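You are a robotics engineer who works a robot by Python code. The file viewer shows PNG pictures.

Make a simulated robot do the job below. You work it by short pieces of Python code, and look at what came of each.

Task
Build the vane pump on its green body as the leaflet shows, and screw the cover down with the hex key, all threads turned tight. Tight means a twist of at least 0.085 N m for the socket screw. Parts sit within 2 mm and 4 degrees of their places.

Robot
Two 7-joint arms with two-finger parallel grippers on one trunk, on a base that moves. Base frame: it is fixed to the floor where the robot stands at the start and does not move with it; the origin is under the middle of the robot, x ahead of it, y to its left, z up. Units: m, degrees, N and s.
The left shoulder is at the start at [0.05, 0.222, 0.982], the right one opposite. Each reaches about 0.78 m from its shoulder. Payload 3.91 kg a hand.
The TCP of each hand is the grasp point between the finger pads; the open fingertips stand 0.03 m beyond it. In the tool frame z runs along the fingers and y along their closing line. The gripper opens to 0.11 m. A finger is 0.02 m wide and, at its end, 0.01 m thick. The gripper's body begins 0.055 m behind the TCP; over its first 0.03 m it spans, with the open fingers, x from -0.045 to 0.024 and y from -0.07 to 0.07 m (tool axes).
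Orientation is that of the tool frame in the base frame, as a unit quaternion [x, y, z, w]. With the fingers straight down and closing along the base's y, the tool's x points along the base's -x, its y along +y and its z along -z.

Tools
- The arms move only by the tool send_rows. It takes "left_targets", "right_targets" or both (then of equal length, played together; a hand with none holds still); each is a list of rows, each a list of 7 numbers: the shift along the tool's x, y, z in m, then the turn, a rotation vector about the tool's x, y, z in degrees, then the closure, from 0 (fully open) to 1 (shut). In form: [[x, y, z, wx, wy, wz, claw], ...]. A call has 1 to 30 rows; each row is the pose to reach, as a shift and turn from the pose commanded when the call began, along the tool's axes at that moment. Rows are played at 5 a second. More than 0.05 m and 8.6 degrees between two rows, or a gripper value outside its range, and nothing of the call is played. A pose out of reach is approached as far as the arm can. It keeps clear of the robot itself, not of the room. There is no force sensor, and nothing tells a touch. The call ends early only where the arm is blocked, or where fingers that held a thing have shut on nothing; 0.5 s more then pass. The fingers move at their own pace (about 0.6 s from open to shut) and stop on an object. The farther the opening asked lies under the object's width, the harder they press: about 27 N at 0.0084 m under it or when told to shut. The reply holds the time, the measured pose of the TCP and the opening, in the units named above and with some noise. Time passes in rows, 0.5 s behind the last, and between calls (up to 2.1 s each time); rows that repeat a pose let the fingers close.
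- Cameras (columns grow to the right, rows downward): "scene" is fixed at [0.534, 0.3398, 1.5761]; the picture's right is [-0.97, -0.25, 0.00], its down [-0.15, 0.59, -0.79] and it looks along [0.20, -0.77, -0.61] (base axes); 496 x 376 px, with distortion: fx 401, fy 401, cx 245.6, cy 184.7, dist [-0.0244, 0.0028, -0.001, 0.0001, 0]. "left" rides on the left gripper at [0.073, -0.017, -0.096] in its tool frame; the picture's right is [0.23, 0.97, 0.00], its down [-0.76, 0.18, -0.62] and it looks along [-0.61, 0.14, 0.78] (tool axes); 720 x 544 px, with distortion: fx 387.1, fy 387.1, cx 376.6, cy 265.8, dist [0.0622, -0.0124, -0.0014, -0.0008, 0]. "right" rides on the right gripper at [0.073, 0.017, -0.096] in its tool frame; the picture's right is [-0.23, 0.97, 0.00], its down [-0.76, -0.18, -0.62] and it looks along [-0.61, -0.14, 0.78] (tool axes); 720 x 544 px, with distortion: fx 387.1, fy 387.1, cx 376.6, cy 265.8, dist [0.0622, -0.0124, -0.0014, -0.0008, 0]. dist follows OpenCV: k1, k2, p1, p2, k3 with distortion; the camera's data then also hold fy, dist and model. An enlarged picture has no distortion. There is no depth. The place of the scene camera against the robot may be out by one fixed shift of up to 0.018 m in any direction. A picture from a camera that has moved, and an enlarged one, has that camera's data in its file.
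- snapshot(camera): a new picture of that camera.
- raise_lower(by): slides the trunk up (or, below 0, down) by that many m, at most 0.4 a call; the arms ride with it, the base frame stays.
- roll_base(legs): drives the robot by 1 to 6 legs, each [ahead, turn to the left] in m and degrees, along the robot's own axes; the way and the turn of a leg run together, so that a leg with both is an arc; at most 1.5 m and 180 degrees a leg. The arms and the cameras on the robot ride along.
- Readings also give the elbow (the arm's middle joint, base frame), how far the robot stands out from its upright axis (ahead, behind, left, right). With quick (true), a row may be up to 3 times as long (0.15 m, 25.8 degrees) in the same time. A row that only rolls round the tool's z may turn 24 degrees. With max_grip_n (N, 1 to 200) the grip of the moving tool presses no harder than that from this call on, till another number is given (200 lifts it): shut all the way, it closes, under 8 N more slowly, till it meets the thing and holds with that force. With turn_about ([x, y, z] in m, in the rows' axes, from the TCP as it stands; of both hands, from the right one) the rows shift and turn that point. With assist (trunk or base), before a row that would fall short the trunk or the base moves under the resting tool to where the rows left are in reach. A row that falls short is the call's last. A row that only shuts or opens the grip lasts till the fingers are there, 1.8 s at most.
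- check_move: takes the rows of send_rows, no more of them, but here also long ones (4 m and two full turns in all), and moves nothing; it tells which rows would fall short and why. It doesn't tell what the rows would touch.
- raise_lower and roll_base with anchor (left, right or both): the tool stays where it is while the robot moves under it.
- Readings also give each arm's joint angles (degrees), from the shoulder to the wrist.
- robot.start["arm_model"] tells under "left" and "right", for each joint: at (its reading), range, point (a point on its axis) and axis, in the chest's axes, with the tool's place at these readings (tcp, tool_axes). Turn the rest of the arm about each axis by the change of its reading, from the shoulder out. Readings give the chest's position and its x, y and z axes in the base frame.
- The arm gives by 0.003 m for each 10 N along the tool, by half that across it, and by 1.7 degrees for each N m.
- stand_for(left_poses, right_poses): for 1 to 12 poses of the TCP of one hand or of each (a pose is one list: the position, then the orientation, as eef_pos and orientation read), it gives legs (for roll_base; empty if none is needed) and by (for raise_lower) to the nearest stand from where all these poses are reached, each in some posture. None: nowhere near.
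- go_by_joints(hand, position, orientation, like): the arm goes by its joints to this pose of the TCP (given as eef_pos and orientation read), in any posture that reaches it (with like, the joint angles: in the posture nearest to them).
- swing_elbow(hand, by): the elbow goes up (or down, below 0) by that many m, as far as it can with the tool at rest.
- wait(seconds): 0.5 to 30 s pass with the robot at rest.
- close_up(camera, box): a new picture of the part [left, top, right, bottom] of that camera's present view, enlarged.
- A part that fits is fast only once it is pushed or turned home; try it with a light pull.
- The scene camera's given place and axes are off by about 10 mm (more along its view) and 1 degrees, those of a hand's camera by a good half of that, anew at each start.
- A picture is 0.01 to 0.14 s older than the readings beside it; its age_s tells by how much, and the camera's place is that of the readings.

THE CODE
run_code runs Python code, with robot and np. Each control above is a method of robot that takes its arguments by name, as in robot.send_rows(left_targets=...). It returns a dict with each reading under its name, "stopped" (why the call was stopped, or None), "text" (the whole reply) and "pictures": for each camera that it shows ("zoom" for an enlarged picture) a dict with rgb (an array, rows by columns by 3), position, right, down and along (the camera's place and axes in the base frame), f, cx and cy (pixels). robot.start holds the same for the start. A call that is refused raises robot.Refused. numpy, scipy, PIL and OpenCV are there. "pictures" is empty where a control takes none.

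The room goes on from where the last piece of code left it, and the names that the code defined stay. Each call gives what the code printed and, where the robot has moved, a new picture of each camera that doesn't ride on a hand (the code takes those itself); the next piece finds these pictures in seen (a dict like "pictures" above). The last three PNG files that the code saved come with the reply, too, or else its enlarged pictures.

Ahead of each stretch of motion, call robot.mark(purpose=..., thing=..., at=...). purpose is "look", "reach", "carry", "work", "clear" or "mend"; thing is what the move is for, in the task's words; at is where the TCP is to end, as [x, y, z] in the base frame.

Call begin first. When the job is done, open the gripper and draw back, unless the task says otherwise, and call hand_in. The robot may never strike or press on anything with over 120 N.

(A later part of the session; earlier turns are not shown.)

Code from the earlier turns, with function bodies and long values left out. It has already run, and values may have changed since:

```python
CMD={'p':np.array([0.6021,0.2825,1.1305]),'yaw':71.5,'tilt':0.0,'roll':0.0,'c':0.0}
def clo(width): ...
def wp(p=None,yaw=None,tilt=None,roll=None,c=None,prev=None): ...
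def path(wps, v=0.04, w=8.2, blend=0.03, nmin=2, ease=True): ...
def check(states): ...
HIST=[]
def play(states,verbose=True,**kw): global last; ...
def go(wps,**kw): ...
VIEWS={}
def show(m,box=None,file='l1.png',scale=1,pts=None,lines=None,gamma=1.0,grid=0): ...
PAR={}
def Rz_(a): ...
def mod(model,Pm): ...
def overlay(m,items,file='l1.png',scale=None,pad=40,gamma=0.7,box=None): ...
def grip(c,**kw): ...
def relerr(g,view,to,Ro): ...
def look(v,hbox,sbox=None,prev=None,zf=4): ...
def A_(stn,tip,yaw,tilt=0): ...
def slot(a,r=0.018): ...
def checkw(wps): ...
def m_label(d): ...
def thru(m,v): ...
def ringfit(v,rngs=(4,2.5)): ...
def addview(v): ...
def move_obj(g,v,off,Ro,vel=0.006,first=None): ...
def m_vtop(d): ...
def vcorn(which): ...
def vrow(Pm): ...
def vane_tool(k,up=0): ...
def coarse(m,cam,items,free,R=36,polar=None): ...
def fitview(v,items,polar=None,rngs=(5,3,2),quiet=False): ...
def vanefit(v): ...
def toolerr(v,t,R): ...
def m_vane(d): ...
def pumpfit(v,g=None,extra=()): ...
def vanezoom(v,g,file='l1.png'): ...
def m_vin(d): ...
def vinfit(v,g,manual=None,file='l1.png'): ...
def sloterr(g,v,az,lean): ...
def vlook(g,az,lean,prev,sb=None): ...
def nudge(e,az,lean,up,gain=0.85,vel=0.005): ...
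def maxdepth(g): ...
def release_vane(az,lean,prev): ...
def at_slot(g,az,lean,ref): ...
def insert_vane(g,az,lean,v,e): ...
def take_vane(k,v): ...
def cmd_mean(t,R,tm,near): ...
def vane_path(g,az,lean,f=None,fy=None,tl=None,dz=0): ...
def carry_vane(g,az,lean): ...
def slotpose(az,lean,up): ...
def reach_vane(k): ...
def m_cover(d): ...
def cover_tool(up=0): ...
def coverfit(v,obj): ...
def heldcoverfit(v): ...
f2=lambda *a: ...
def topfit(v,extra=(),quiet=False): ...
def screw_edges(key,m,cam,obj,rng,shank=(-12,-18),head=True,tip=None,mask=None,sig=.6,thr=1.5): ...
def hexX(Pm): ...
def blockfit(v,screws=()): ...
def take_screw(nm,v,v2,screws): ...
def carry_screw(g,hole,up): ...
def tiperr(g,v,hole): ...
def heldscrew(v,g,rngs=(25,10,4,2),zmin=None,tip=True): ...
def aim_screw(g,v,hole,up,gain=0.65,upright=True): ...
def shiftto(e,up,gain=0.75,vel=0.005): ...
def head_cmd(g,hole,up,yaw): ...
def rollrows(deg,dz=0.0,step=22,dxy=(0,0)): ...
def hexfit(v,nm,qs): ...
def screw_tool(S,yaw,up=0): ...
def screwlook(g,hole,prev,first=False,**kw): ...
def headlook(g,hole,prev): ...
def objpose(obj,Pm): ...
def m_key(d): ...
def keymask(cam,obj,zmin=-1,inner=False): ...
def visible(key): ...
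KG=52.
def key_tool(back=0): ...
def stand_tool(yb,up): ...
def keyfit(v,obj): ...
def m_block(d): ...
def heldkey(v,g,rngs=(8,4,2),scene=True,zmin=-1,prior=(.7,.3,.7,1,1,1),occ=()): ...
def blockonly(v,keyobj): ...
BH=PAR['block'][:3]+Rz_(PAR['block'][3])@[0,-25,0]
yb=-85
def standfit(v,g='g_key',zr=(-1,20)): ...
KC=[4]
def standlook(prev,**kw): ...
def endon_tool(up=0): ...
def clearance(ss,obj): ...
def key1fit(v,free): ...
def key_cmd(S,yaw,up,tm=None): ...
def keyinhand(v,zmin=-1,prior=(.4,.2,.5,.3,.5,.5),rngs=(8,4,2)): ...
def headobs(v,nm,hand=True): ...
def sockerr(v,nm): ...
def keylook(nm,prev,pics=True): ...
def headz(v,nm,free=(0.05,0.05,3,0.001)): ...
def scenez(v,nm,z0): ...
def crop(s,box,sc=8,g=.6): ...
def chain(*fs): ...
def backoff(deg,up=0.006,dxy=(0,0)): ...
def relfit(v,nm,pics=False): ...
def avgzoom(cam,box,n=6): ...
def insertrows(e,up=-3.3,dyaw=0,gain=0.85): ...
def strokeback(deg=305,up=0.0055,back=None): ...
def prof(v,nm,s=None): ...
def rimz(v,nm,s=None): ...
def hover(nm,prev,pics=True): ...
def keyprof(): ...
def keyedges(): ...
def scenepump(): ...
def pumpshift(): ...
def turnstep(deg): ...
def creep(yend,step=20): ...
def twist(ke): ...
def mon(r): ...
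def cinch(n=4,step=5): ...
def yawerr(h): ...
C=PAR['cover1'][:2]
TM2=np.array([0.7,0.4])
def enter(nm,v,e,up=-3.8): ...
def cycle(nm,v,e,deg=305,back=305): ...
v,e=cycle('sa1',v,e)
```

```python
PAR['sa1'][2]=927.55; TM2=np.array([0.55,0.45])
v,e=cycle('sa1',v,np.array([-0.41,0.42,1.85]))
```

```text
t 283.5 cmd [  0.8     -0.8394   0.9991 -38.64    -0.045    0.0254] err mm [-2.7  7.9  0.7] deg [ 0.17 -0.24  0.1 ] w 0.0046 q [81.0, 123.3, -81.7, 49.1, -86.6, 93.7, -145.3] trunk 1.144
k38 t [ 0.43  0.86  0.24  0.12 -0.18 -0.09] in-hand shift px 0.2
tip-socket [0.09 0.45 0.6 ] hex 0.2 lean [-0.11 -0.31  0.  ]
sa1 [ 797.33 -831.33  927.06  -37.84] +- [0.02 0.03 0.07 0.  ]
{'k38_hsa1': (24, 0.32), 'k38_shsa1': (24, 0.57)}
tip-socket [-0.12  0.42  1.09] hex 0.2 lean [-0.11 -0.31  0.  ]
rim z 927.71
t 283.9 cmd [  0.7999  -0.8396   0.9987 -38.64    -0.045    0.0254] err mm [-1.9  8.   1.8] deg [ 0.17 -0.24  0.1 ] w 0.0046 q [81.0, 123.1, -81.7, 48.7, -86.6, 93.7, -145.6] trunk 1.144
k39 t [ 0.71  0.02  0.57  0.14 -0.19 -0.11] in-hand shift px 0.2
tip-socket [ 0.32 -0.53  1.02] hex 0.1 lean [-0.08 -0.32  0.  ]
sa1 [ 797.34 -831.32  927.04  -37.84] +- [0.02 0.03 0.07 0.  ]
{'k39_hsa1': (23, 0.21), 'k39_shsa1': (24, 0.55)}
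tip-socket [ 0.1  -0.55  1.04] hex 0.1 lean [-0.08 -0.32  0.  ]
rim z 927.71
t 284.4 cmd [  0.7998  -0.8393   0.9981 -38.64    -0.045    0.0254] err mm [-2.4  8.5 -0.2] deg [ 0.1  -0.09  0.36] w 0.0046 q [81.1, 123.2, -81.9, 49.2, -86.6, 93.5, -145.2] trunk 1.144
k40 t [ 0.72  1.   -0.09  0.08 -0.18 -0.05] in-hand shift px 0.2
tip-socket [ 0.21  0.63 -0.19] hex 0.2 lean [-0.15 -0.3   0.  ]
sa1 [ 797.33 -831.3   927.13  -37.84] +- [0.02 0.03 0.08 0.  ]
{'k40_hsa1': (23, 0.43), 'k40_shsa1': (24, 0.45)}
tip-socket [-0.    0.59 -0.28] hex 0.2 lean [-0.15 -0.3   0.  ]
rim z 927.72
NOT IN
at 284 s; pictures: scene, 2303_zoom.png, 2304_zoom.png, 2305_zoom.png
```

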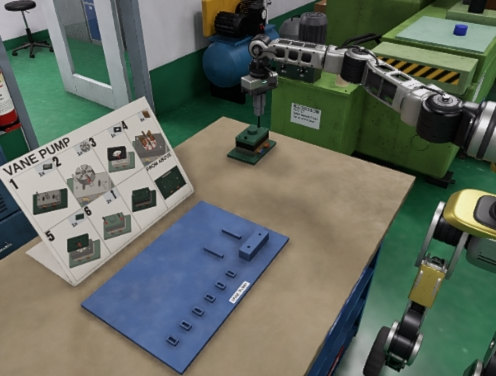

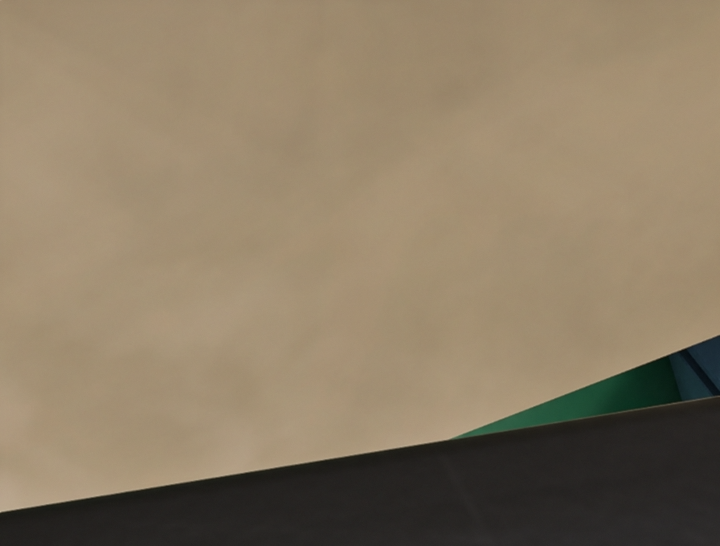

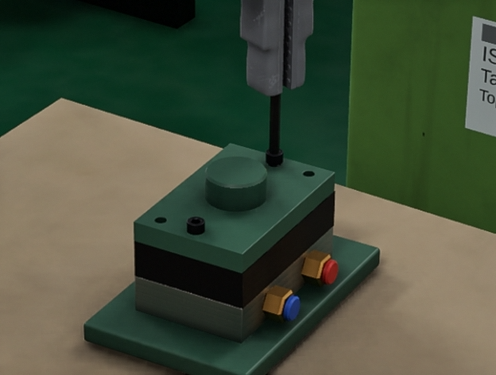

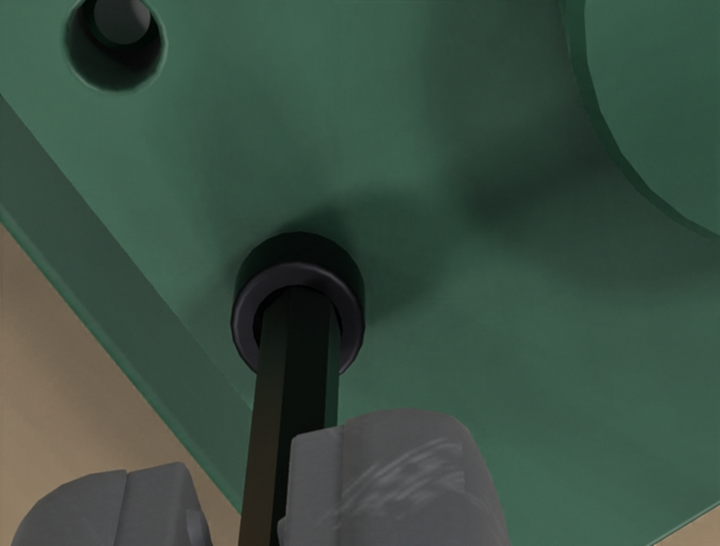

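```python
def slidein(nm,v,d,e,up=-3.8):
    p0=CMD['p'].copy(); d=np.array(d)/1e3; zs=([e[2]*0.4] if e[2]>0.9 else [])+[min(e[2],0.1),-0.6,-1.6,-3.0,up]
    play([wp(p=p0+[d[0],d[1],(z-e[2])/1e3]) for z in zs]); v,e,a=keylook(nm,v); return v,e,e[2]<-2.3
def strokeon(nm,v,e,deg=305,back=305):
    ss=rollrows(deg,step=23.5); t=check(ss); assert 'every row' in t,t
    mon(play(ss)); play(backoff(back,(0.8-e[2])/1e3))
    PAR[nm][2]-=(deg-4)/360; PAR[nm][3]=CMD['yaw']+0.8; zk=PAR[nm][2]
    v,e,a=hover(nm,v); PAR[nm][2]=zk; print(e); return v,e
PAR['sa1'][2]=927.45
v,e,ok=slidein('sa1',v,[-0.05,-0.35],[0.1,0.6,-0.3])
if ok: v,e=strokeon('sa1',v,e)
```

```text
t 285.7 cmd [  0.7998  -0.8397   0.9946 -38.64    -0.045    0.0254] err mm [-2.5  9.   0.2] deg [ 0.17 -0.24  0.1 ] w 0.0046 q [81.5, 123.3, -82.6, 49.3, -86.5, 93.1, -145.2] trunk 1.144
k41 t [ 0.59  0.95  0.24  0.12 -0.2  -0.09] in-hand shift px 0.3
tip-socket [ 0.06  0.27 -3.78] hex 0.1 lean [-0.11 -0.32  0.  ]
l1.png box [170, 150, 430, 470] scale 2
t 289.2 cmd [   0.7998   -0.8397    0.9946 -343.64     -0.0467   -0.0223] err mm [-1.7  8.3  0.2] deg [0.2  0.09 0.66] w 0.0046 q [78.1, 123.2, -84.5, 48.7, -82.1, 91.1, 158.9] trunk 1.1445
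t 289.2 yaw -343.6 w 0.0046 J7+yaw -184.7 pump [-0.01 -0.02 -0.    0.    0.01 -0.01] edges [253.8, 282.0, 325.5, 338.2] twist -0.2
t 293.3 cmd [  0.7998  -0.8397   0.9992 -38.64    -0.045    0.0254] err mm [-1.7  8.4  0.7] deg [-0.01 -0.05  0.1 ] w 0.0046 q [80.2, 123.1, -82.0, 48.9, -85.9, 93.5, -145.3] trunk 1.1446
k42 t [ 0.5   0.76 -0.26 -0.05  0.03 -0.18] in-hand shift px 0.2
tip-socket [-0.32 -0.12  1.14] hex 0.1 lean [-0.28 -0.09  0.  ]
l1.png box [170, 150, 430, 470] scale 2
sa1 [ 797.25 -831.21  926.64  -37.84] +- [0.02 0.03 0.08 0.  ]
{'k42_hsa1': (23, 0.4), 'k42_shsa1': (23, 0.24)}
tip-socket [-0.46 -0.26  1.11] hex 0.1 lean [-0.28 -0.09  0.  ]
l1.png box [170, 150, 430, 470] scale 2
rim z 926.89
[-0.3924 -0.1912  1.1238]
at 293 s; pictures: scene, l2.png, l1.png, l3.png
```

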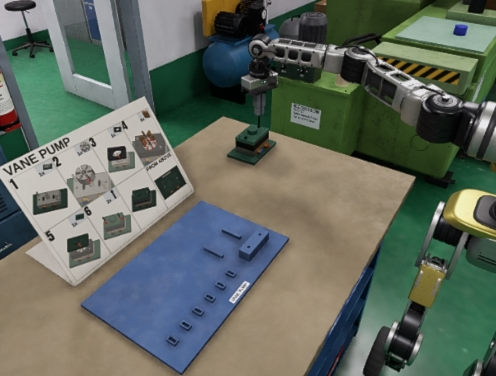

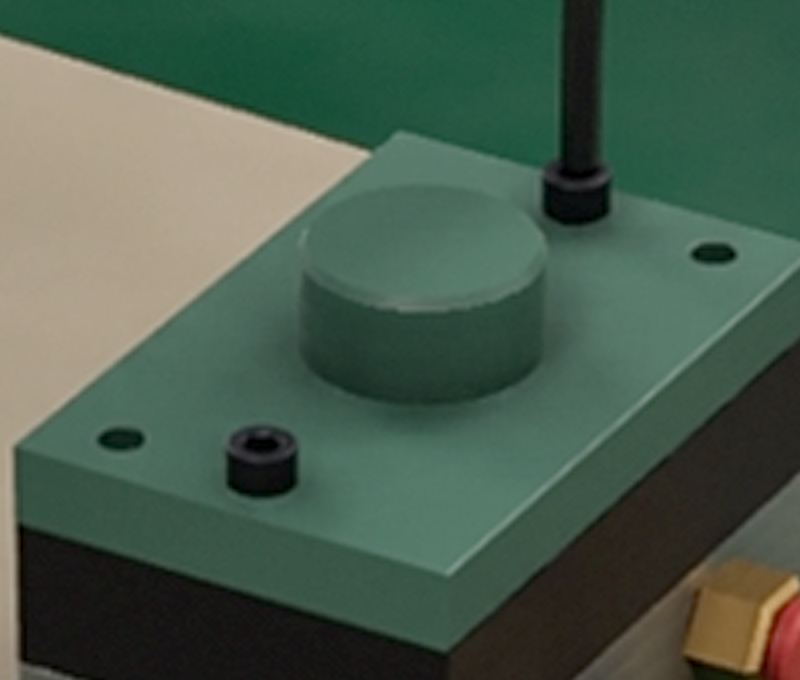

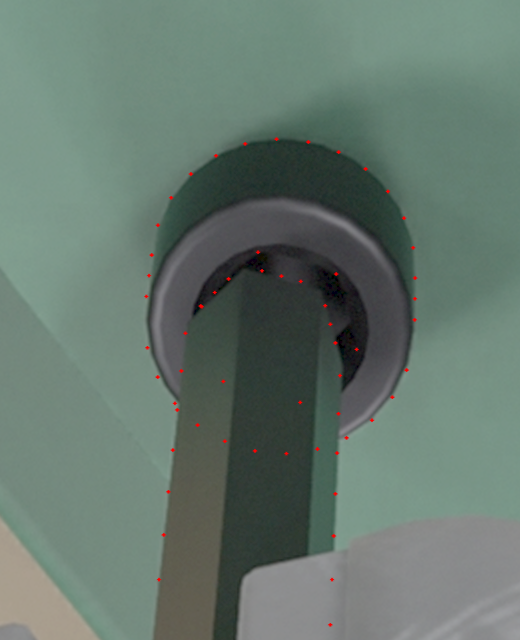

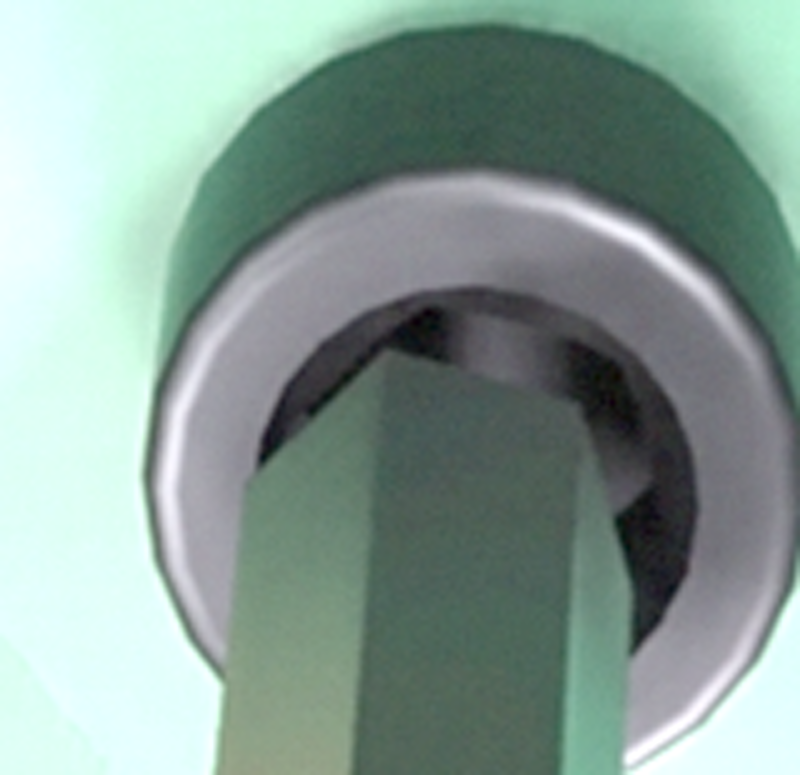

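```python
v,e,ok=slidein('sa1',v,[0.3,0.22],e)
if ok: v,e=strokeon('sa1',v,e,275,245)
```

```text
t 294.7 cmd [  0.8001  -0.8395   0.9942 -38.64    -0.045    0.0254] err mm [-1.5  8.7  0.3] deg [-0.08  0.1   0.21] w 0.0046 q [80.8, 123.0, -82.8, 48.8, -85.9, 93.0, -145.3] trunk 1.1446
k43 t [ 0.76  0.86  0.57 -0.03  0.06 -0.17] in-hand shift px 0.2
tip-socket [ 0.2   0.23 -2.95] hex 0.1 lean [-0.25 -0.07  0.  ]
l1.png box [170, 150, 430, 470] scale 2
t 297.9 cmd [   0.8001   -0.8395    0.9942 -313.64     -0.0293   -0.0426] err mm [-1.8  8.6 -0.2] deg [-0.26 -0.04  0.41] w 0.0046 q [77.2, 123.2, -84.2, 49.0, -81.7, 91.0, 129.3] trunk 1.1427
t 297.9 yaw -313.6 w 0.0046 J7+yaw -184.3 pump [-0.01 -0.01 -0.   -0.    0.01 -0.01] edges [254.5, 282.8, 326.2, 339.0] twist -0.1
t 301.4 cmd [  0.8001  -0.8395   0.998  -68.64    -0.0263   0.0445] err mm [-3.4  7.3  1.1] deg [-0.14 -0.24  0.4 ] w 0.0046 q [81.4, 123.3, -81.8, 49.2, -87.2, 93.7, -115.4] trunk 1.1441
k44 t [ 0.23 -0.14  0.25 -0.09 -0.15  0.09] in-hand shift px 0.4
tip-socket [ 0.   -0.79  1.23] hex 0.3 lean [-0.35 -0.15  0.  ]
l1.png box [170, 150, 430, 470] scale 2
sa1 [ 797.2  -831.16  926.    -67.84] +- [0.01 0.03 0.08 0.  ]
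{'k44_hsa1': (24, 0.6), 'k44_shsa1': (23, 0.25)}
tip-socket [-0.08 -0.98  1.09] hex 0.3 lean [-0.35 -0.15  0.  ]
l1.png box [170, 150, 430, 470] scale 2
rim z 926.12
[-0.0384 -0.8888  1.1619]
at 301 s; pictures: scene, l2.png, l1.png, l3.png
```

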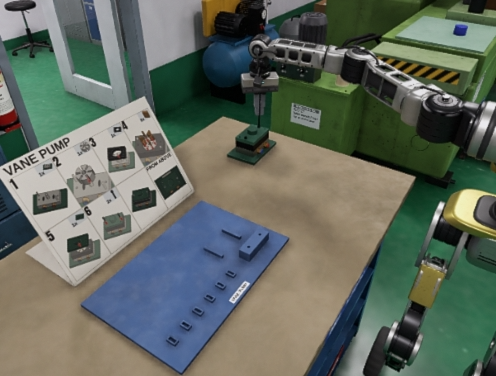

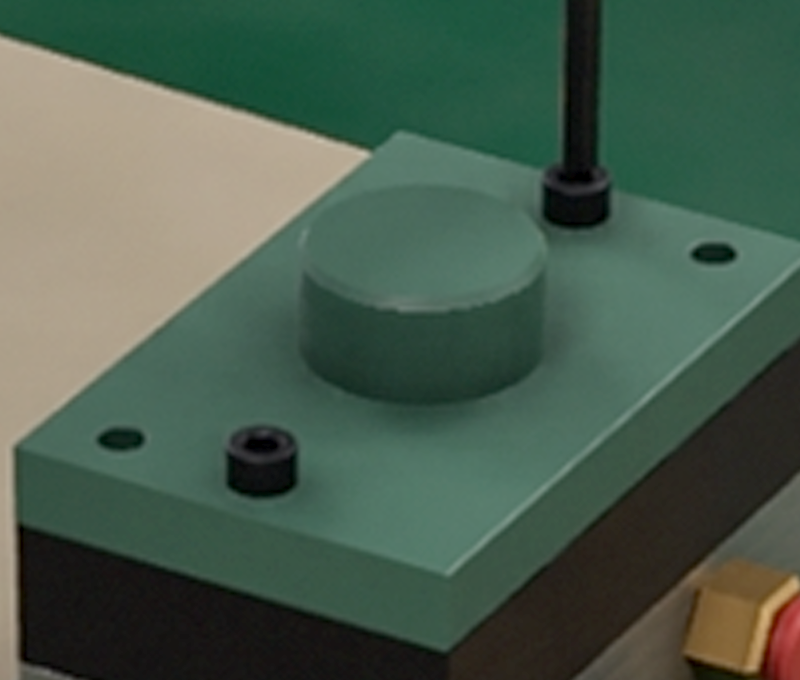

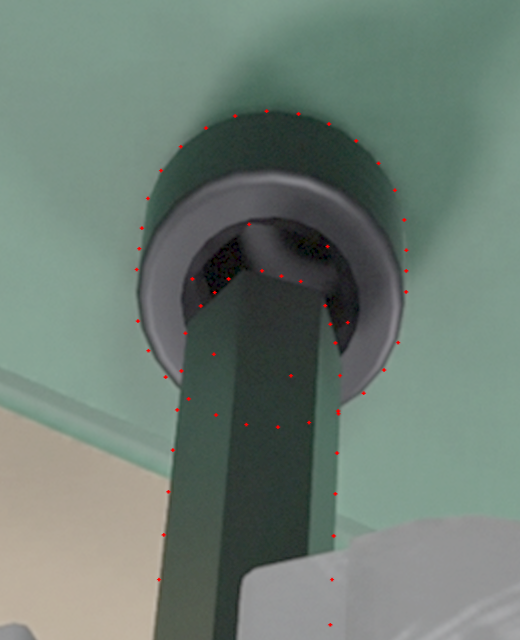

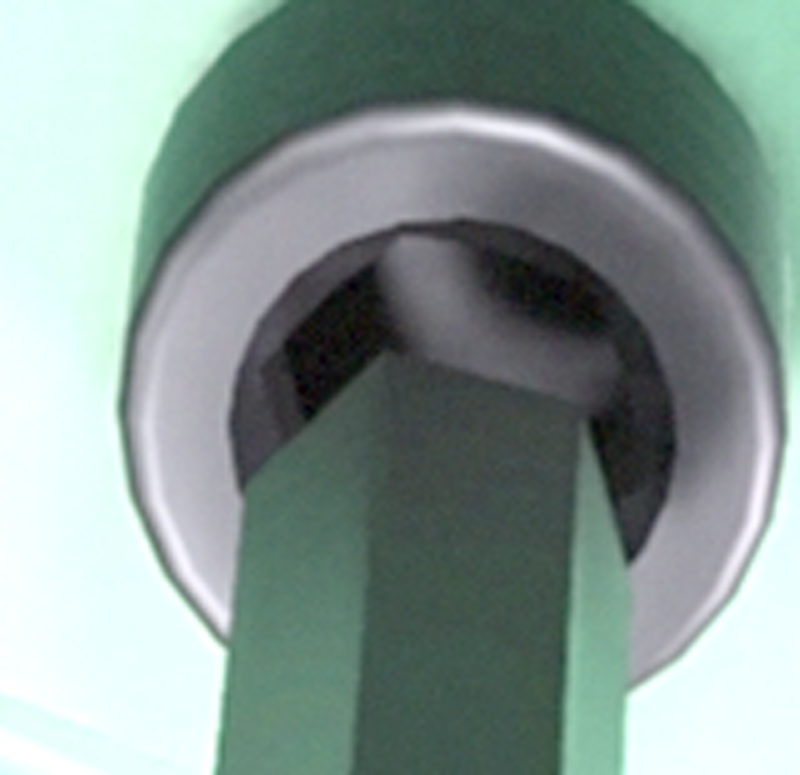

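```python
v,e,ok=slidein('sa1',v,[-0.1,0.5],e,up=-4.3)
if ok:
    if not mon(play(rollrows(35,step=23.5))): creep(-343,15)
    v,e,a=keylook('sa1',v); print(rimz(v,'sa1'))
print([(round(h[1][3]),round(float(yawerr(h)),2)) for h in HIST[-12:]])
```

```text
t 302.8 cmd [  0.8     -0.839    0.9925 -68.64    -0.0263   0.0445] err mm [-3.1  8.5  2.2] deg [-0.14 -0.24  0.24] w 0.0046 q [82.0, 123.4, -82.8, 49.8, -87.1, 93.0, -114.9] trunk 1.1442
k45 t [ 0.28  0.39  0.68 -0.05 -0.21  0.03] in-hand shift px 0.2
tip-socket [ 0.02  0.29 -3.8 ] hex 0.3 lean [-0.31 -0.2   0.  ]
l1.png box [170, 150, 430, 470] scale 2
t 303.8 cmd [   0.8      -0.839     0.9925 -103.64      0.004     0.0516] err mm [-3.1  8.   2.1] deg [ 0.04 -0.3   0.08] w 0.0046 q [80.8, 123.4, -82.8, 49.3, -85.7, 92.8, -80.2] trunk 1.1421
t 303.8 yaw -103.6 w 0.0046 J7+yaw -183.8 pump [ 0.   -0.01  0.01 -0.01  0.    0.  ] edges [253.8, 281.5, 325.0, 337.8] twist -0.6
t 304.3 yaw -118.6 w 0.0046 J7+yaw -183.5 pump [-0.   -0.01  0.01 -0.    0.01 -0.01] edges [253.8, 281.8, 325.0, 328.2, 338.0] twist -0.4
t 305.0 yaw -133.6 w 0.0046 J7+yaw -183.8 pump [-0.01 -0.01 -0.01  0.    0.01 -0.01] edges [252.8, 280.8, 324.2, 337.0] twist -0.4
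t 305.5 yaw -148.6 w 0.0046 J7+yaw -183.6 pump [-0.02 -0.02  0.01 -0.    0.01 -0.01] edges [253.0, 281.0, 324.5, 337.2] twist -0.4
t 306.1 yaw -163.6 w 0.0046 J7+yaw -183.9 pump [-0.   -0.04  0.01 -0.    0.01 -0.01] edges [253.2, 281.2, 324.5, 337.5] twist -0.4
t 306.8 yaw -178.6 w 0.0046 J7+yaw -183.6 pump [-0.   -0.02  0.01 -0.01  0.01 -0.01] edges [253.2, 324.8, 337.5] twist nan
LOAD
k46 t [ 0.62  0.89  0.42 -0.37  0.2  -0.02] in-hand shift px 0.1
tip-socket [ 0.08  0.27 -4.06] hex 10.2 lean [-0.28  0.45  0.  ]
l1.png box [170, 150, 430, 470] scale 2
925.85
[(-344, 0.66), (-39, 0.1), (-39, 0.21), (-314, 0.41), (-69, 0.4), (-69, 0.24), (-104, 0.08), (-119, 0.13), (-134, 0.41), (-149, 0.11), (-164, 0.19), (-179, 0.13)]
at 307 s; pictures: scene, l1.png, l2.png
```

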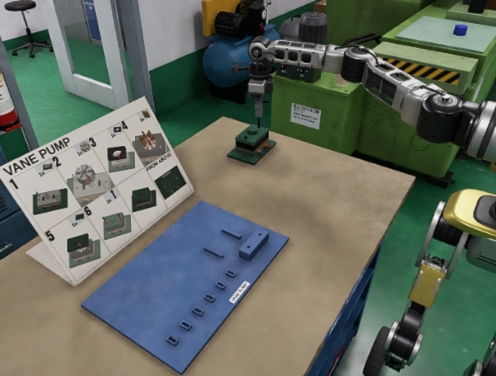

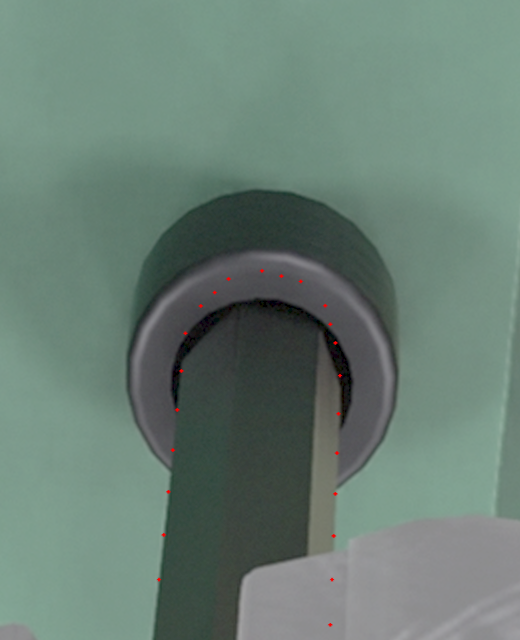

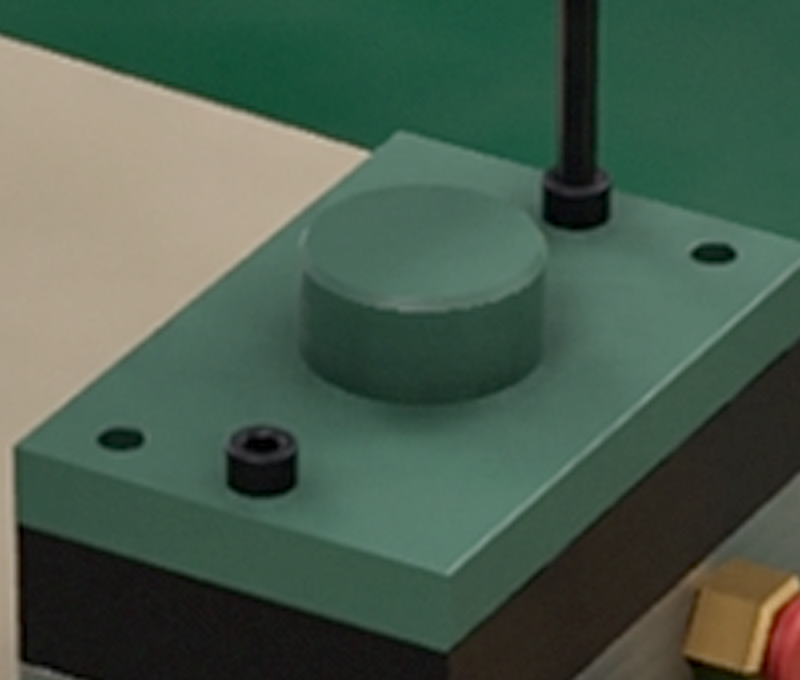

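```python
def twist(ke):
    f=lambda a,b:[k for k in ke if a<k<b]
    L,M,M2,Rr=f(247.5,262),f(266,300),f(314,330),f(332.5,346); out=[]
    if L and Rr:
        c=(L[0]+Rr[-1])/2
        if M: out.append((M[0]-c+13.85)/0.7)
        if M2: out.append((M2[0]-c-29.6)/0.57)
    return float(np.mean(out)) if out else np.nan
creep(-343,15)
v,e,a=keylook('sa1',v); print(rimz(v,'sa1'))
print([(round(h[1][3]),round(float(yawerr(h)),2)) for h in HIST[-8:]])
```

```text
t 307.3 yaw -193.6 w 0.0046 J7+yaw -184.0 pump [-0.   -0.02 -0.01  0.    0.01 -0.01] edges [253.5, 281.5, 325.0, 337.8] twist -0.4
t 307.8 yaw -208.6 w 0.0046 J7+yaw -183.8 pump [-0.   -0.02  0.01 -0.01  0.01 -0.01] edges [253.5, 281.5, 325.0, 337.5] twist -0.2
t 308.4 yaw -223.6 w 0.0046 J7+yaw -184.3 pump [-0.   -0.01  0.01 -0.01  0.01 -0.01] edges [254.0, 281.0, 325.0, 338.8] twist -2.0
LOAD
k47 t [ 0.39  0.85  0.39 -0.11  0.07  0.54] in-hand shift px 0.7
tip-socket [-0.01  0.43 -4.09] hex 25.8 lean [ 0.12  0.18 -0.  ]
l1.png box [170, 150, 430, 470] scale 2
925.73
[(-119, 0.13), (-134, 0.41), (-149, 0.11), (-164, 0.19), (-179, 0.13), (-194, 0.31), (-209, 0.26), (-224, 0.72)]
at 308 s; pictures: scene, l1.png, l2.png
```

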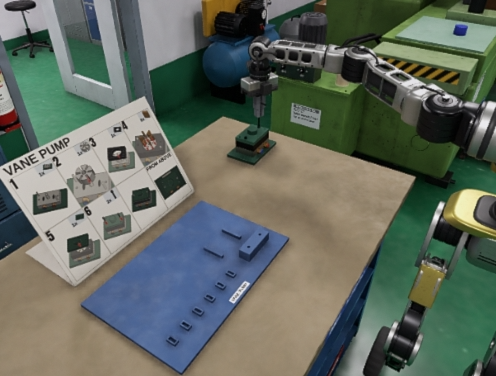

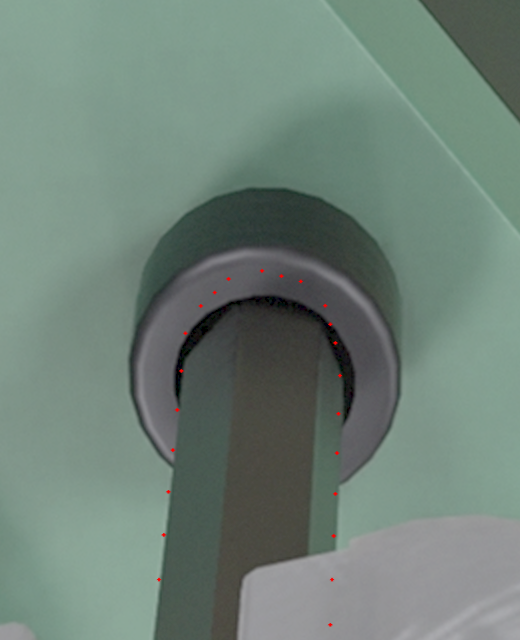

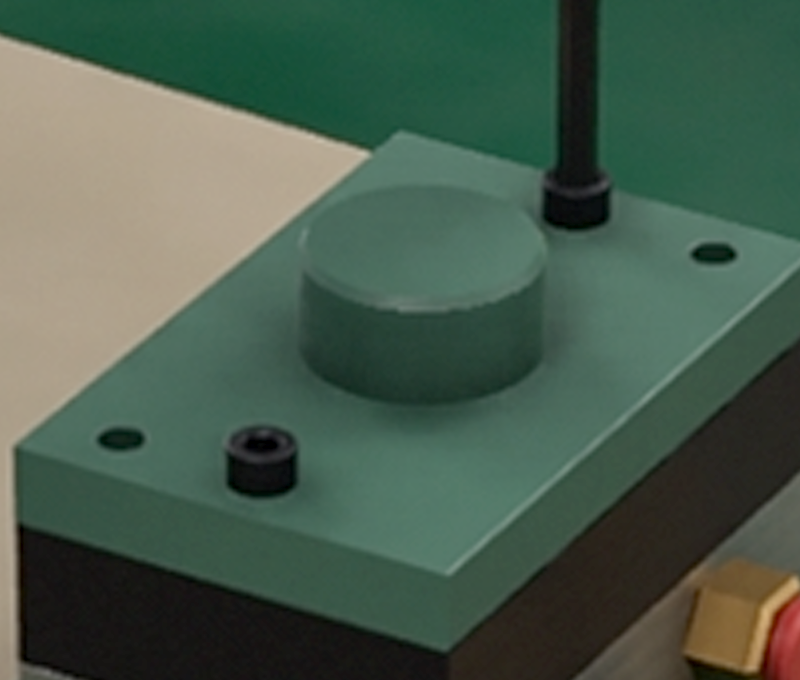

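```python
for st in (8,5,4):
    r=turnstep(st); mon(r); tw=twist(keyedges())
    if r['right_gripper_width']>=0.0052 or np.abs(pumpshift()).max()>0.3 or not abs(tw)<6.3: break
v,e,a=keylook('sa1',v); print(rimz(v,'sa1'))
print([(round(h[1][3]),round(float(yawerr(h)),2)) for h in HIST[-8:]])
```

```text
t 308.9 yaw -231.6 w 0.0047 J7+yaw -184.3 pump [ 0.   -0.02 -0.02 -0.01  0.01  0.  ] edges [255.0, 281.0, 325.0, 340.5] twist -4.1
t 309.5 yaw -236.6 w 0.0048 J7+yaw -184.5 pump [-0.01 -0.    0.01  0.01  0.04  0.01] edges [255.5, 280.5, 325.0, 341.2] twist -5.4
t 310.2 yaw -240.6 w 0.0049 J7+yaw -184.2 pump [-0.01 -0.02  0.    0.01  0.04  0.02] edges [257.8, 281.5, 326.2, 343.8] twist -7.6
k48 t [ 0.62  0.94  0.27  0.11 -0.11  0.31] in-hand shift px 4.2
tip-socket [ 0.4   0.76 -4.21] hex 8.5 lean [ 0.36 -0.07  0.  ]
l1.png box [170, 150, 430, 470] scale 2
925.78
[(-164, 0.19), (-179, 0.13), (-194, 0.31), (-209, 0.26), (-224, 0.72), (-232, 0.82), (-237, 0.43), (-241, 0.64)]
at 310 s; pictures: scene, l1.png, l2.png
```

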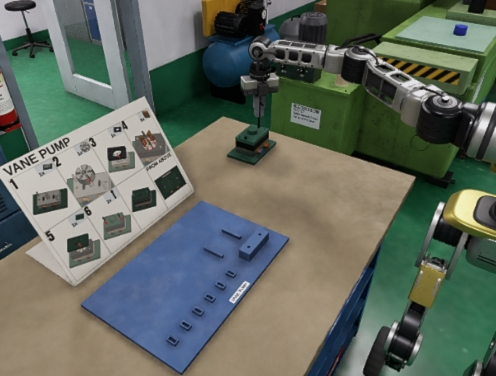

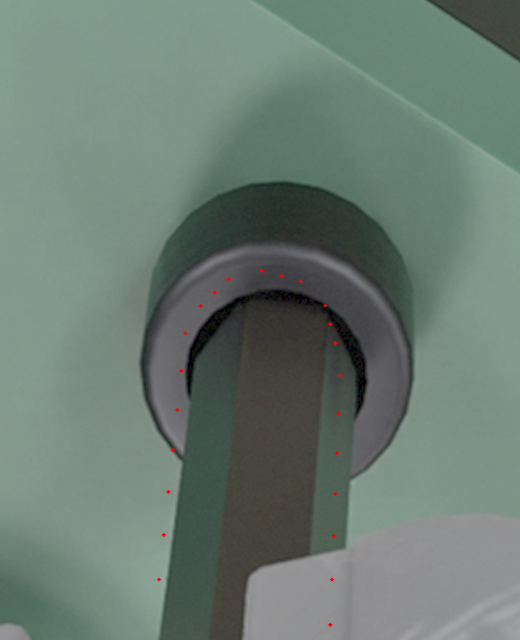

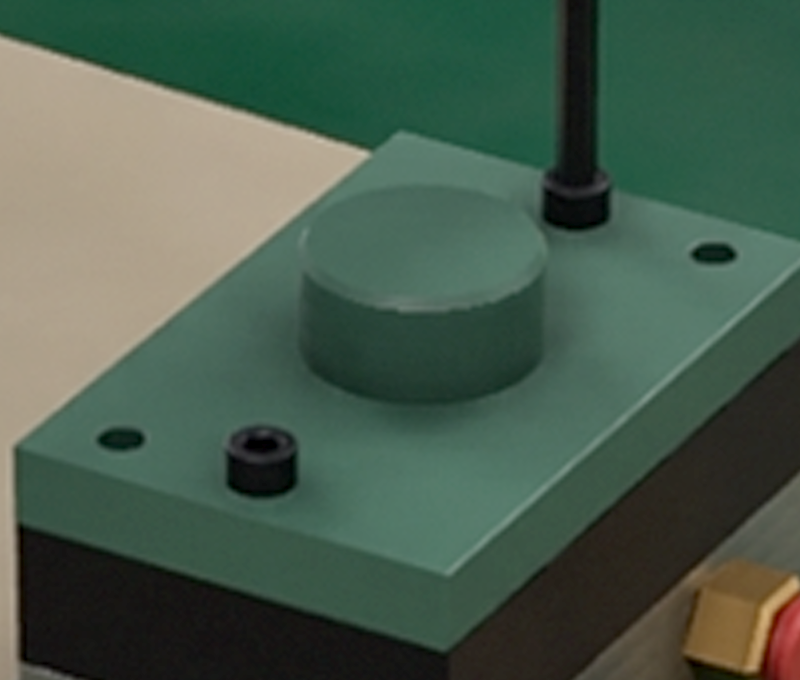

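```python
PAR['sa1'][2]=925.6; PAR['g_k2'][2]=71.85
TMEAN_T=np.array([0.5,0.3,-0.3])
tgt=key_cmd(np.r_[BH,0],5.0,3.0,TMEAN_T); print(tgt)
robot.mark(purpose='carry',thing='hex key',at=[0.6884,-0.3625,0.932])
p0=CMD['p'].copy(); y0=CMD['yaw']; zt=1.022
ss=chain(lambda:path([dict(yaw=y0+10)],nmin=1),
         lambda:path([dict(p=p0+[0,0,0.006])],v=0.005,nmin=2,ease=False),
         lambda:path([dict(p=[p0[0],p0[1],zt],yaw=y0+30),dict(p=[tgt['p'][0],tgt['p'][1],tgt['p'][2]+0.035],yaw=tgt['yaw']-16,tilt=tgt['tilt'],roll=tgt['roll']),tgt],v=0.03,blend=0.012))
t=check(ss); print(len(ss),t)
print([(round(np.linalg.norm(s[:2]*1e3+[-2.9,7.3]-C)),round(s[2]*1e3+1-72.15)) for s in ss])
assert 'every row' in t
play(ss)
def holelook(prev,fitkey=False):
    KC[0]+=1; v='k%d'%KC[0]; m,s=look(v,[160,0,560,330],[215,195,297,257],prev=prev)
    VIEWS[v]['zv']=z=robot.close_up(camera='right',box=[310,100,430,190])['pictures']['zoom']
    e=standfit(v,'g_k2')
    if fitkey: keyinhand(v,prior=(.3,.2,.4,.2,.3,.5)); e,er=relerr('g_k2',v,BH,Rz_(5)); print('tip',e,er)
    E=mod('key',PAR); go_=('g_k2',v)
    overlay(z,[(v,'block',mod('block',PAR)),(v,go_,E[keymask(v,go_)(E,None)&(E[:,2]<25)])],gamma=.6,box=[170,150,430,470],scale=2); show(s,[200,150,350,280],'l2.png',4); return v,e
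v,e=holelook('k9',True)
```

```text
{'p': array([ 0.6933, -0.3698,  0.9594]), 'yaw': np.float64(4.759979974389172), 'tilt': np.float64(-0.05019347252489154), 'roll': np.float64(-0.012449998045477893)}
36 every row is in reach
[(43, 921), (43, 921), (43, 921), (43, 924), (43, 927), (43, 930), (43, 939), (41, 947), (31, 950), (22, 949), (27, 948), (42, 947), (59, 946), (78, 944), (97, 943), (116, 942), (135, 941), (154, 940), (173, 939), (193, 938), (212, 937), (231, 935), (251, 934), (270, 933), (290, 932), (309, 931), (329, 930), (348, 929), (367, 928), (387, 927), (406, 925), (426, 924), (441, 920), (444, 904), (444, 892), (444, 888)]
t 318.1 cmd [ 0.6933 -0.3698  0.9594  4.76   -0.0502 -0.0124] err mm [-4.8  7.5  0.2] deg [ 0.11 -0.05  0.28] w 0.0048 q [72.4, 87.5, -70.4, 95.1, -90.6, 91.9, -107.7] trunk 1.1438
shift [ 4 -4] t_k49 [ 0.99  0.47 -0.26  0.15 -0.17  0.17] +- [0.08 0.09 0.08 0.06 0.07 0.03]
{'k49_blockblock': (61, 0.25)}
t_k49 [ 1.18  0.37 -0.46  0.23 -0.12  0.26] +- [0.08 0.09 0.07 0.06 0.07 0.03]
{'k49_shk': (19, 0.73), 'k49_hk': (24, 1.63)}
tip [0.83 0.35 2.84] [ 0.15 -0.37  1.06]
g_k2 [-0.28  0.08 71.82 -0.13 -0.12 -0.91] +- [0.04 0.02 0.11 0.08 0.14 0.47]
{'k49_hk': (21, 0.15), 'k49_shk': (25, 0.08)}
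tip [1.14 0.5  3.06] [ 0.32 -0.51  1.08]
l1.png box [170, 150, 430, 470] scale 2
at 318 s; pictures: scene, l1.png, l2.png
```

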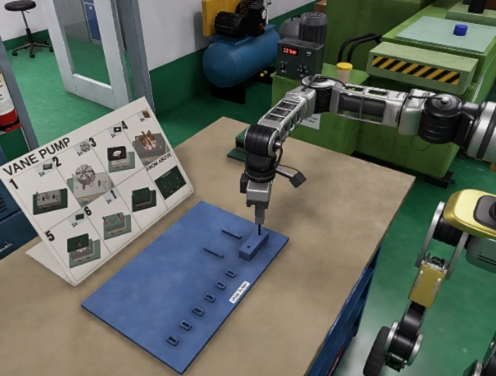

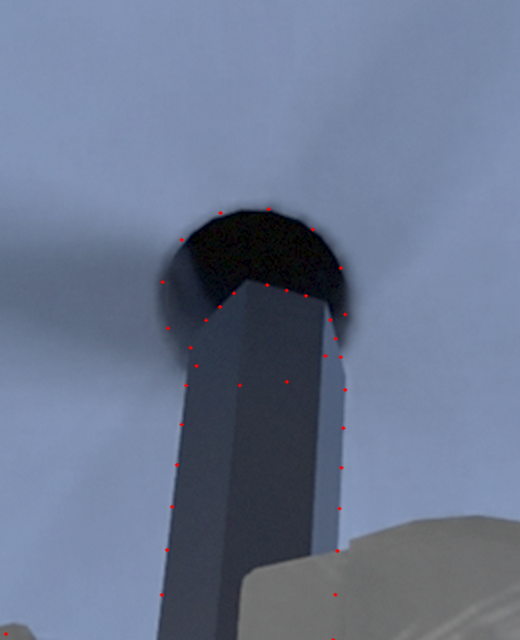

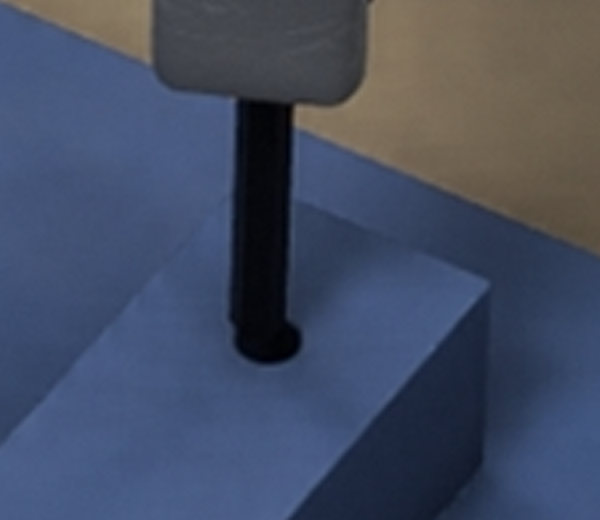

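```python
play(insertrows(e,up=-2.5,gain=0.85))
v,e=holelook(v)
if e[2]<-1.6 and np.linalg.norm(e[:2])<0.75:
    go([dict(p=CMD['p']+np.array([-0.6*e[0],-0.6*e[1],-24.4-e[2]])/1e3)],v=0.007)
    v,e=holelook(v)
```

```text
t 319.3 cmd [ 0.6923 -0.3702  0.9539  4.76   -0.0502 -0.0124] err mm [-4.   7.3  1.8] deg [-0.01  0.06  0.17] w 0.0048 q [71.8, 87.6, -70.8, 95.4, -90.7, 91.0, -107.4] trunk 1.1438
shift [ 2 -1] t_k50 [ 0.99  0.31  0.01  0.08 -0.1   0.05] +- [0.08 0.09 0.08 0.07 0.07 0.03]
{'k50_blockblock': (54, 0.29)}
t_k50 [ 0.97  0.34  0.07  0.05 -0.1   0.04] +- [0.07 0.09 0.07 0.06 0.07 0.03]
{'k50_shk': (19, 0.35), 'k50_hk': (23, 0.2)}
tip [ 0.06 -0.19 -2.16] [ 0.22 -0.44  0.94]
l1.png box [170, 150, 430, 470] scale 2
t 320.8 cmd [ 0.6923 -0.3701  0.9316  4.76   -0.0502 -0.0124] err mm [-4.3  8.3  0.7] deg [ 0.11 -0.05  0.17] w 0.0048 q [69.3, 87.5, -72.4, 95.4, -91.2, 87.0, -107.3] trunk 1.1438
shift [0 5] t_k51 [ 0.57  0.39 -0.11  0.08 -0.13  0.04] +- [0.05 0.07 0.07 0.07 0.06 0.03]
{'k51_blockblock': (48, 0.21)}
t_k51 [ 0.55  0.38 -0.16  0.09 -0.2   0.06] +- [0.05 0.06 0.07 0.06 0.06 0.03]
{'k51_shk': (6, 1.11), 'k51_hk': (6, 3.42)}
tip [ -0.24   0.01 -24.64] [ 0.25 -0.55  0.97]
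l1.png box [170, 150, 430, 470] scale 2
at 321 s; pictures: scene, l1.png, l2.png
```

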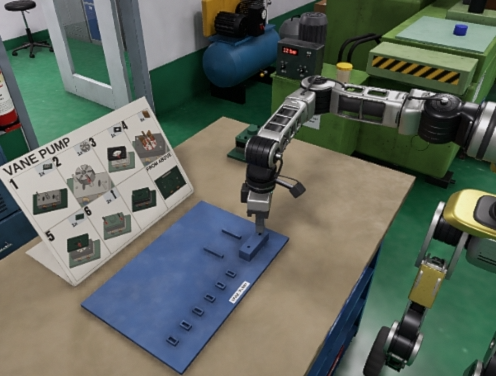

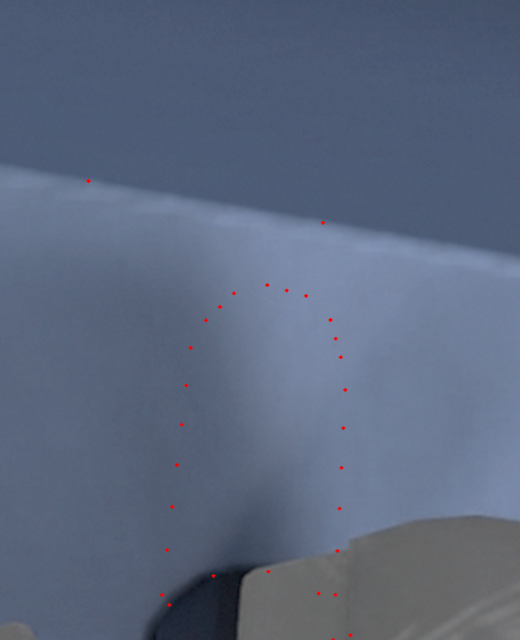

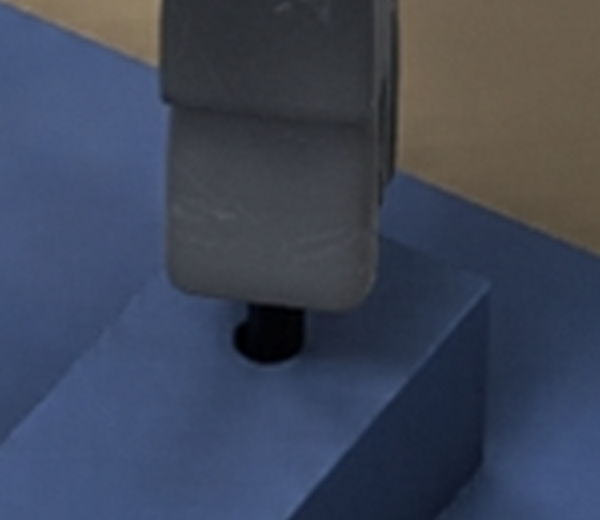

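```python
print(yb,KG)
def standcmd(back=0,tm=np.array([0.35,0.1,-0.45]),yb_=None,up=-25):
    t,R=stand_tool(yb if yb_ is None else yb_,up); return cmd_mean(t-R@[0,0,back],R,tm,yb)
c_open=clo(0.028)
def regrip_path():
    p0=CMD['p'].copy(); a=standcmd(38); b=standcmd(14)
    return path([dict(p=p0+[0,0,0.045]),dict(p=p0+[0,0.008,0.066],yaw=-15,tilt=10),dict(p=a['p']+[0,0,0.008],yaw=a['yaw']+10,tilt=a['tilt']-5,roll=a['roll']),b],v=0.02,blend=0.015)
ss=chain(lambda:[wp(c=c_open)],regrip_path)
print(len(ss),check(ss)); print(clearance(ss,'key1')); print(standcmd(0))
s2=chain(lambda:ss,lambda:path([standcmd(0)]),lambda:path([standcmd(0,up=8)])); print(check(s2))
```

```text
-85 52.0
18 every row is in reach
[10.4 10.4 10.4 10.8  9.8 11.2 11.   9.4  7.3  5.4  4.4  4.4  7.  10.7 14.2 13.8  9.6  8.5]
{'p': array([ 0.6916, -0.3502,  0.9312]), 'yaw': np.float64(-85.18984838101473), 'tilt': np.float64(44.98752802573387), 'roll': np.float64(0.07096885205248282)}
every row is in reach
at 321 s; pictures: scene
```

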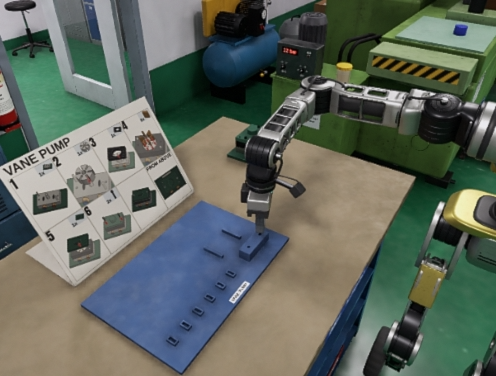

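```python
def regrip_path():
    p0=CMD['p'].copy(); a=standcmd(42); b=standcmd(14)
    return path([dict(p=p0+[0,0,0.045],c=clo(0.038)),dict(p=p0+[0,0.012,0.07],yaw=-15,tilt=10),dict(p=a['p']+[0,0,0.012],yaw=a['yaw']+10,tilt=a['tilt']-5,roll=a['roll']),dict(b,c=clo(0.03))],v=0.02,blend=0.015)
ss=chain(lambda:[wp(c=c_open)],regrip_path); t=check(ss); cl=clearance(ss,'key1'); print(len(ss),t,cl)
assert 'every row' in t and cl.min()>8
robot.mark(purpose='reach',thing='hex key',at=[0.6867,-0.3432,0.9315])
grip(c_open); play(regrip_path())
KC[0]+=1; pv=v; v='k%d'%KC[0]; m,s=look(v,[160,0,640,330],[215,195,297,257],prev='k8')
blockonly(v,'key1')
E=mod('key',PAR)
overlay(m,[(v,'block','block'),(v,'key1',E[keymask(v,'key1',25)(E,None)])],box=[0,0,1920,1300],scale=.6); overlay(s,[('scene','key1',E[keymask('scene','key1',25)(E,None)])],'l2.png',box=[170,80,350,280],scale=4)
```

```text
18 every row is in reach [10.4 11.  13.  15.2 13.5 14.9 15.1 14.1 12.5 11.1 10.6 11.2 13.5 16.5 18.3 12.7 10.8  9.5]
t 321.3 cmd [ 0.6923 -0.3701  0.9316  4.76   -0.0502 -0.0124] err mm [-4.3  8.3  0.6] deg [ 0.11 -0.05  0.17] w 0.0277 q [69.3, 87.5, -72.4, 95.4, -91.2, 86.9, -107.3] trunk 1.1438
t 325.0 cmd [  0.6908  -0.3404   0.9411 -85.1898  44.9875   0.071 ] err mm [-5.9  8.7 -0.7] deg [-0.23  0.02  0.3 ] w 0.0306 q [97.3, 52.7, -118.1, 63.9, -89.2, 115.5, -18.4] trunk 1.1443
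shift [10 -2] t_k52 [-0.34  1.32 -0.29 -0.19  0.01  0.17] +- [0.06 0.06 0.07 0.05 0.06 0.03]
{'k52_blockblock': (40, 0.17)}
l1.png box [0, 0, 1920, 1300] scale 0.6
l2.png box [170, 80, 350, 280] scale 4
at 325 s; pictures: scene, l1.png, l2.png
```

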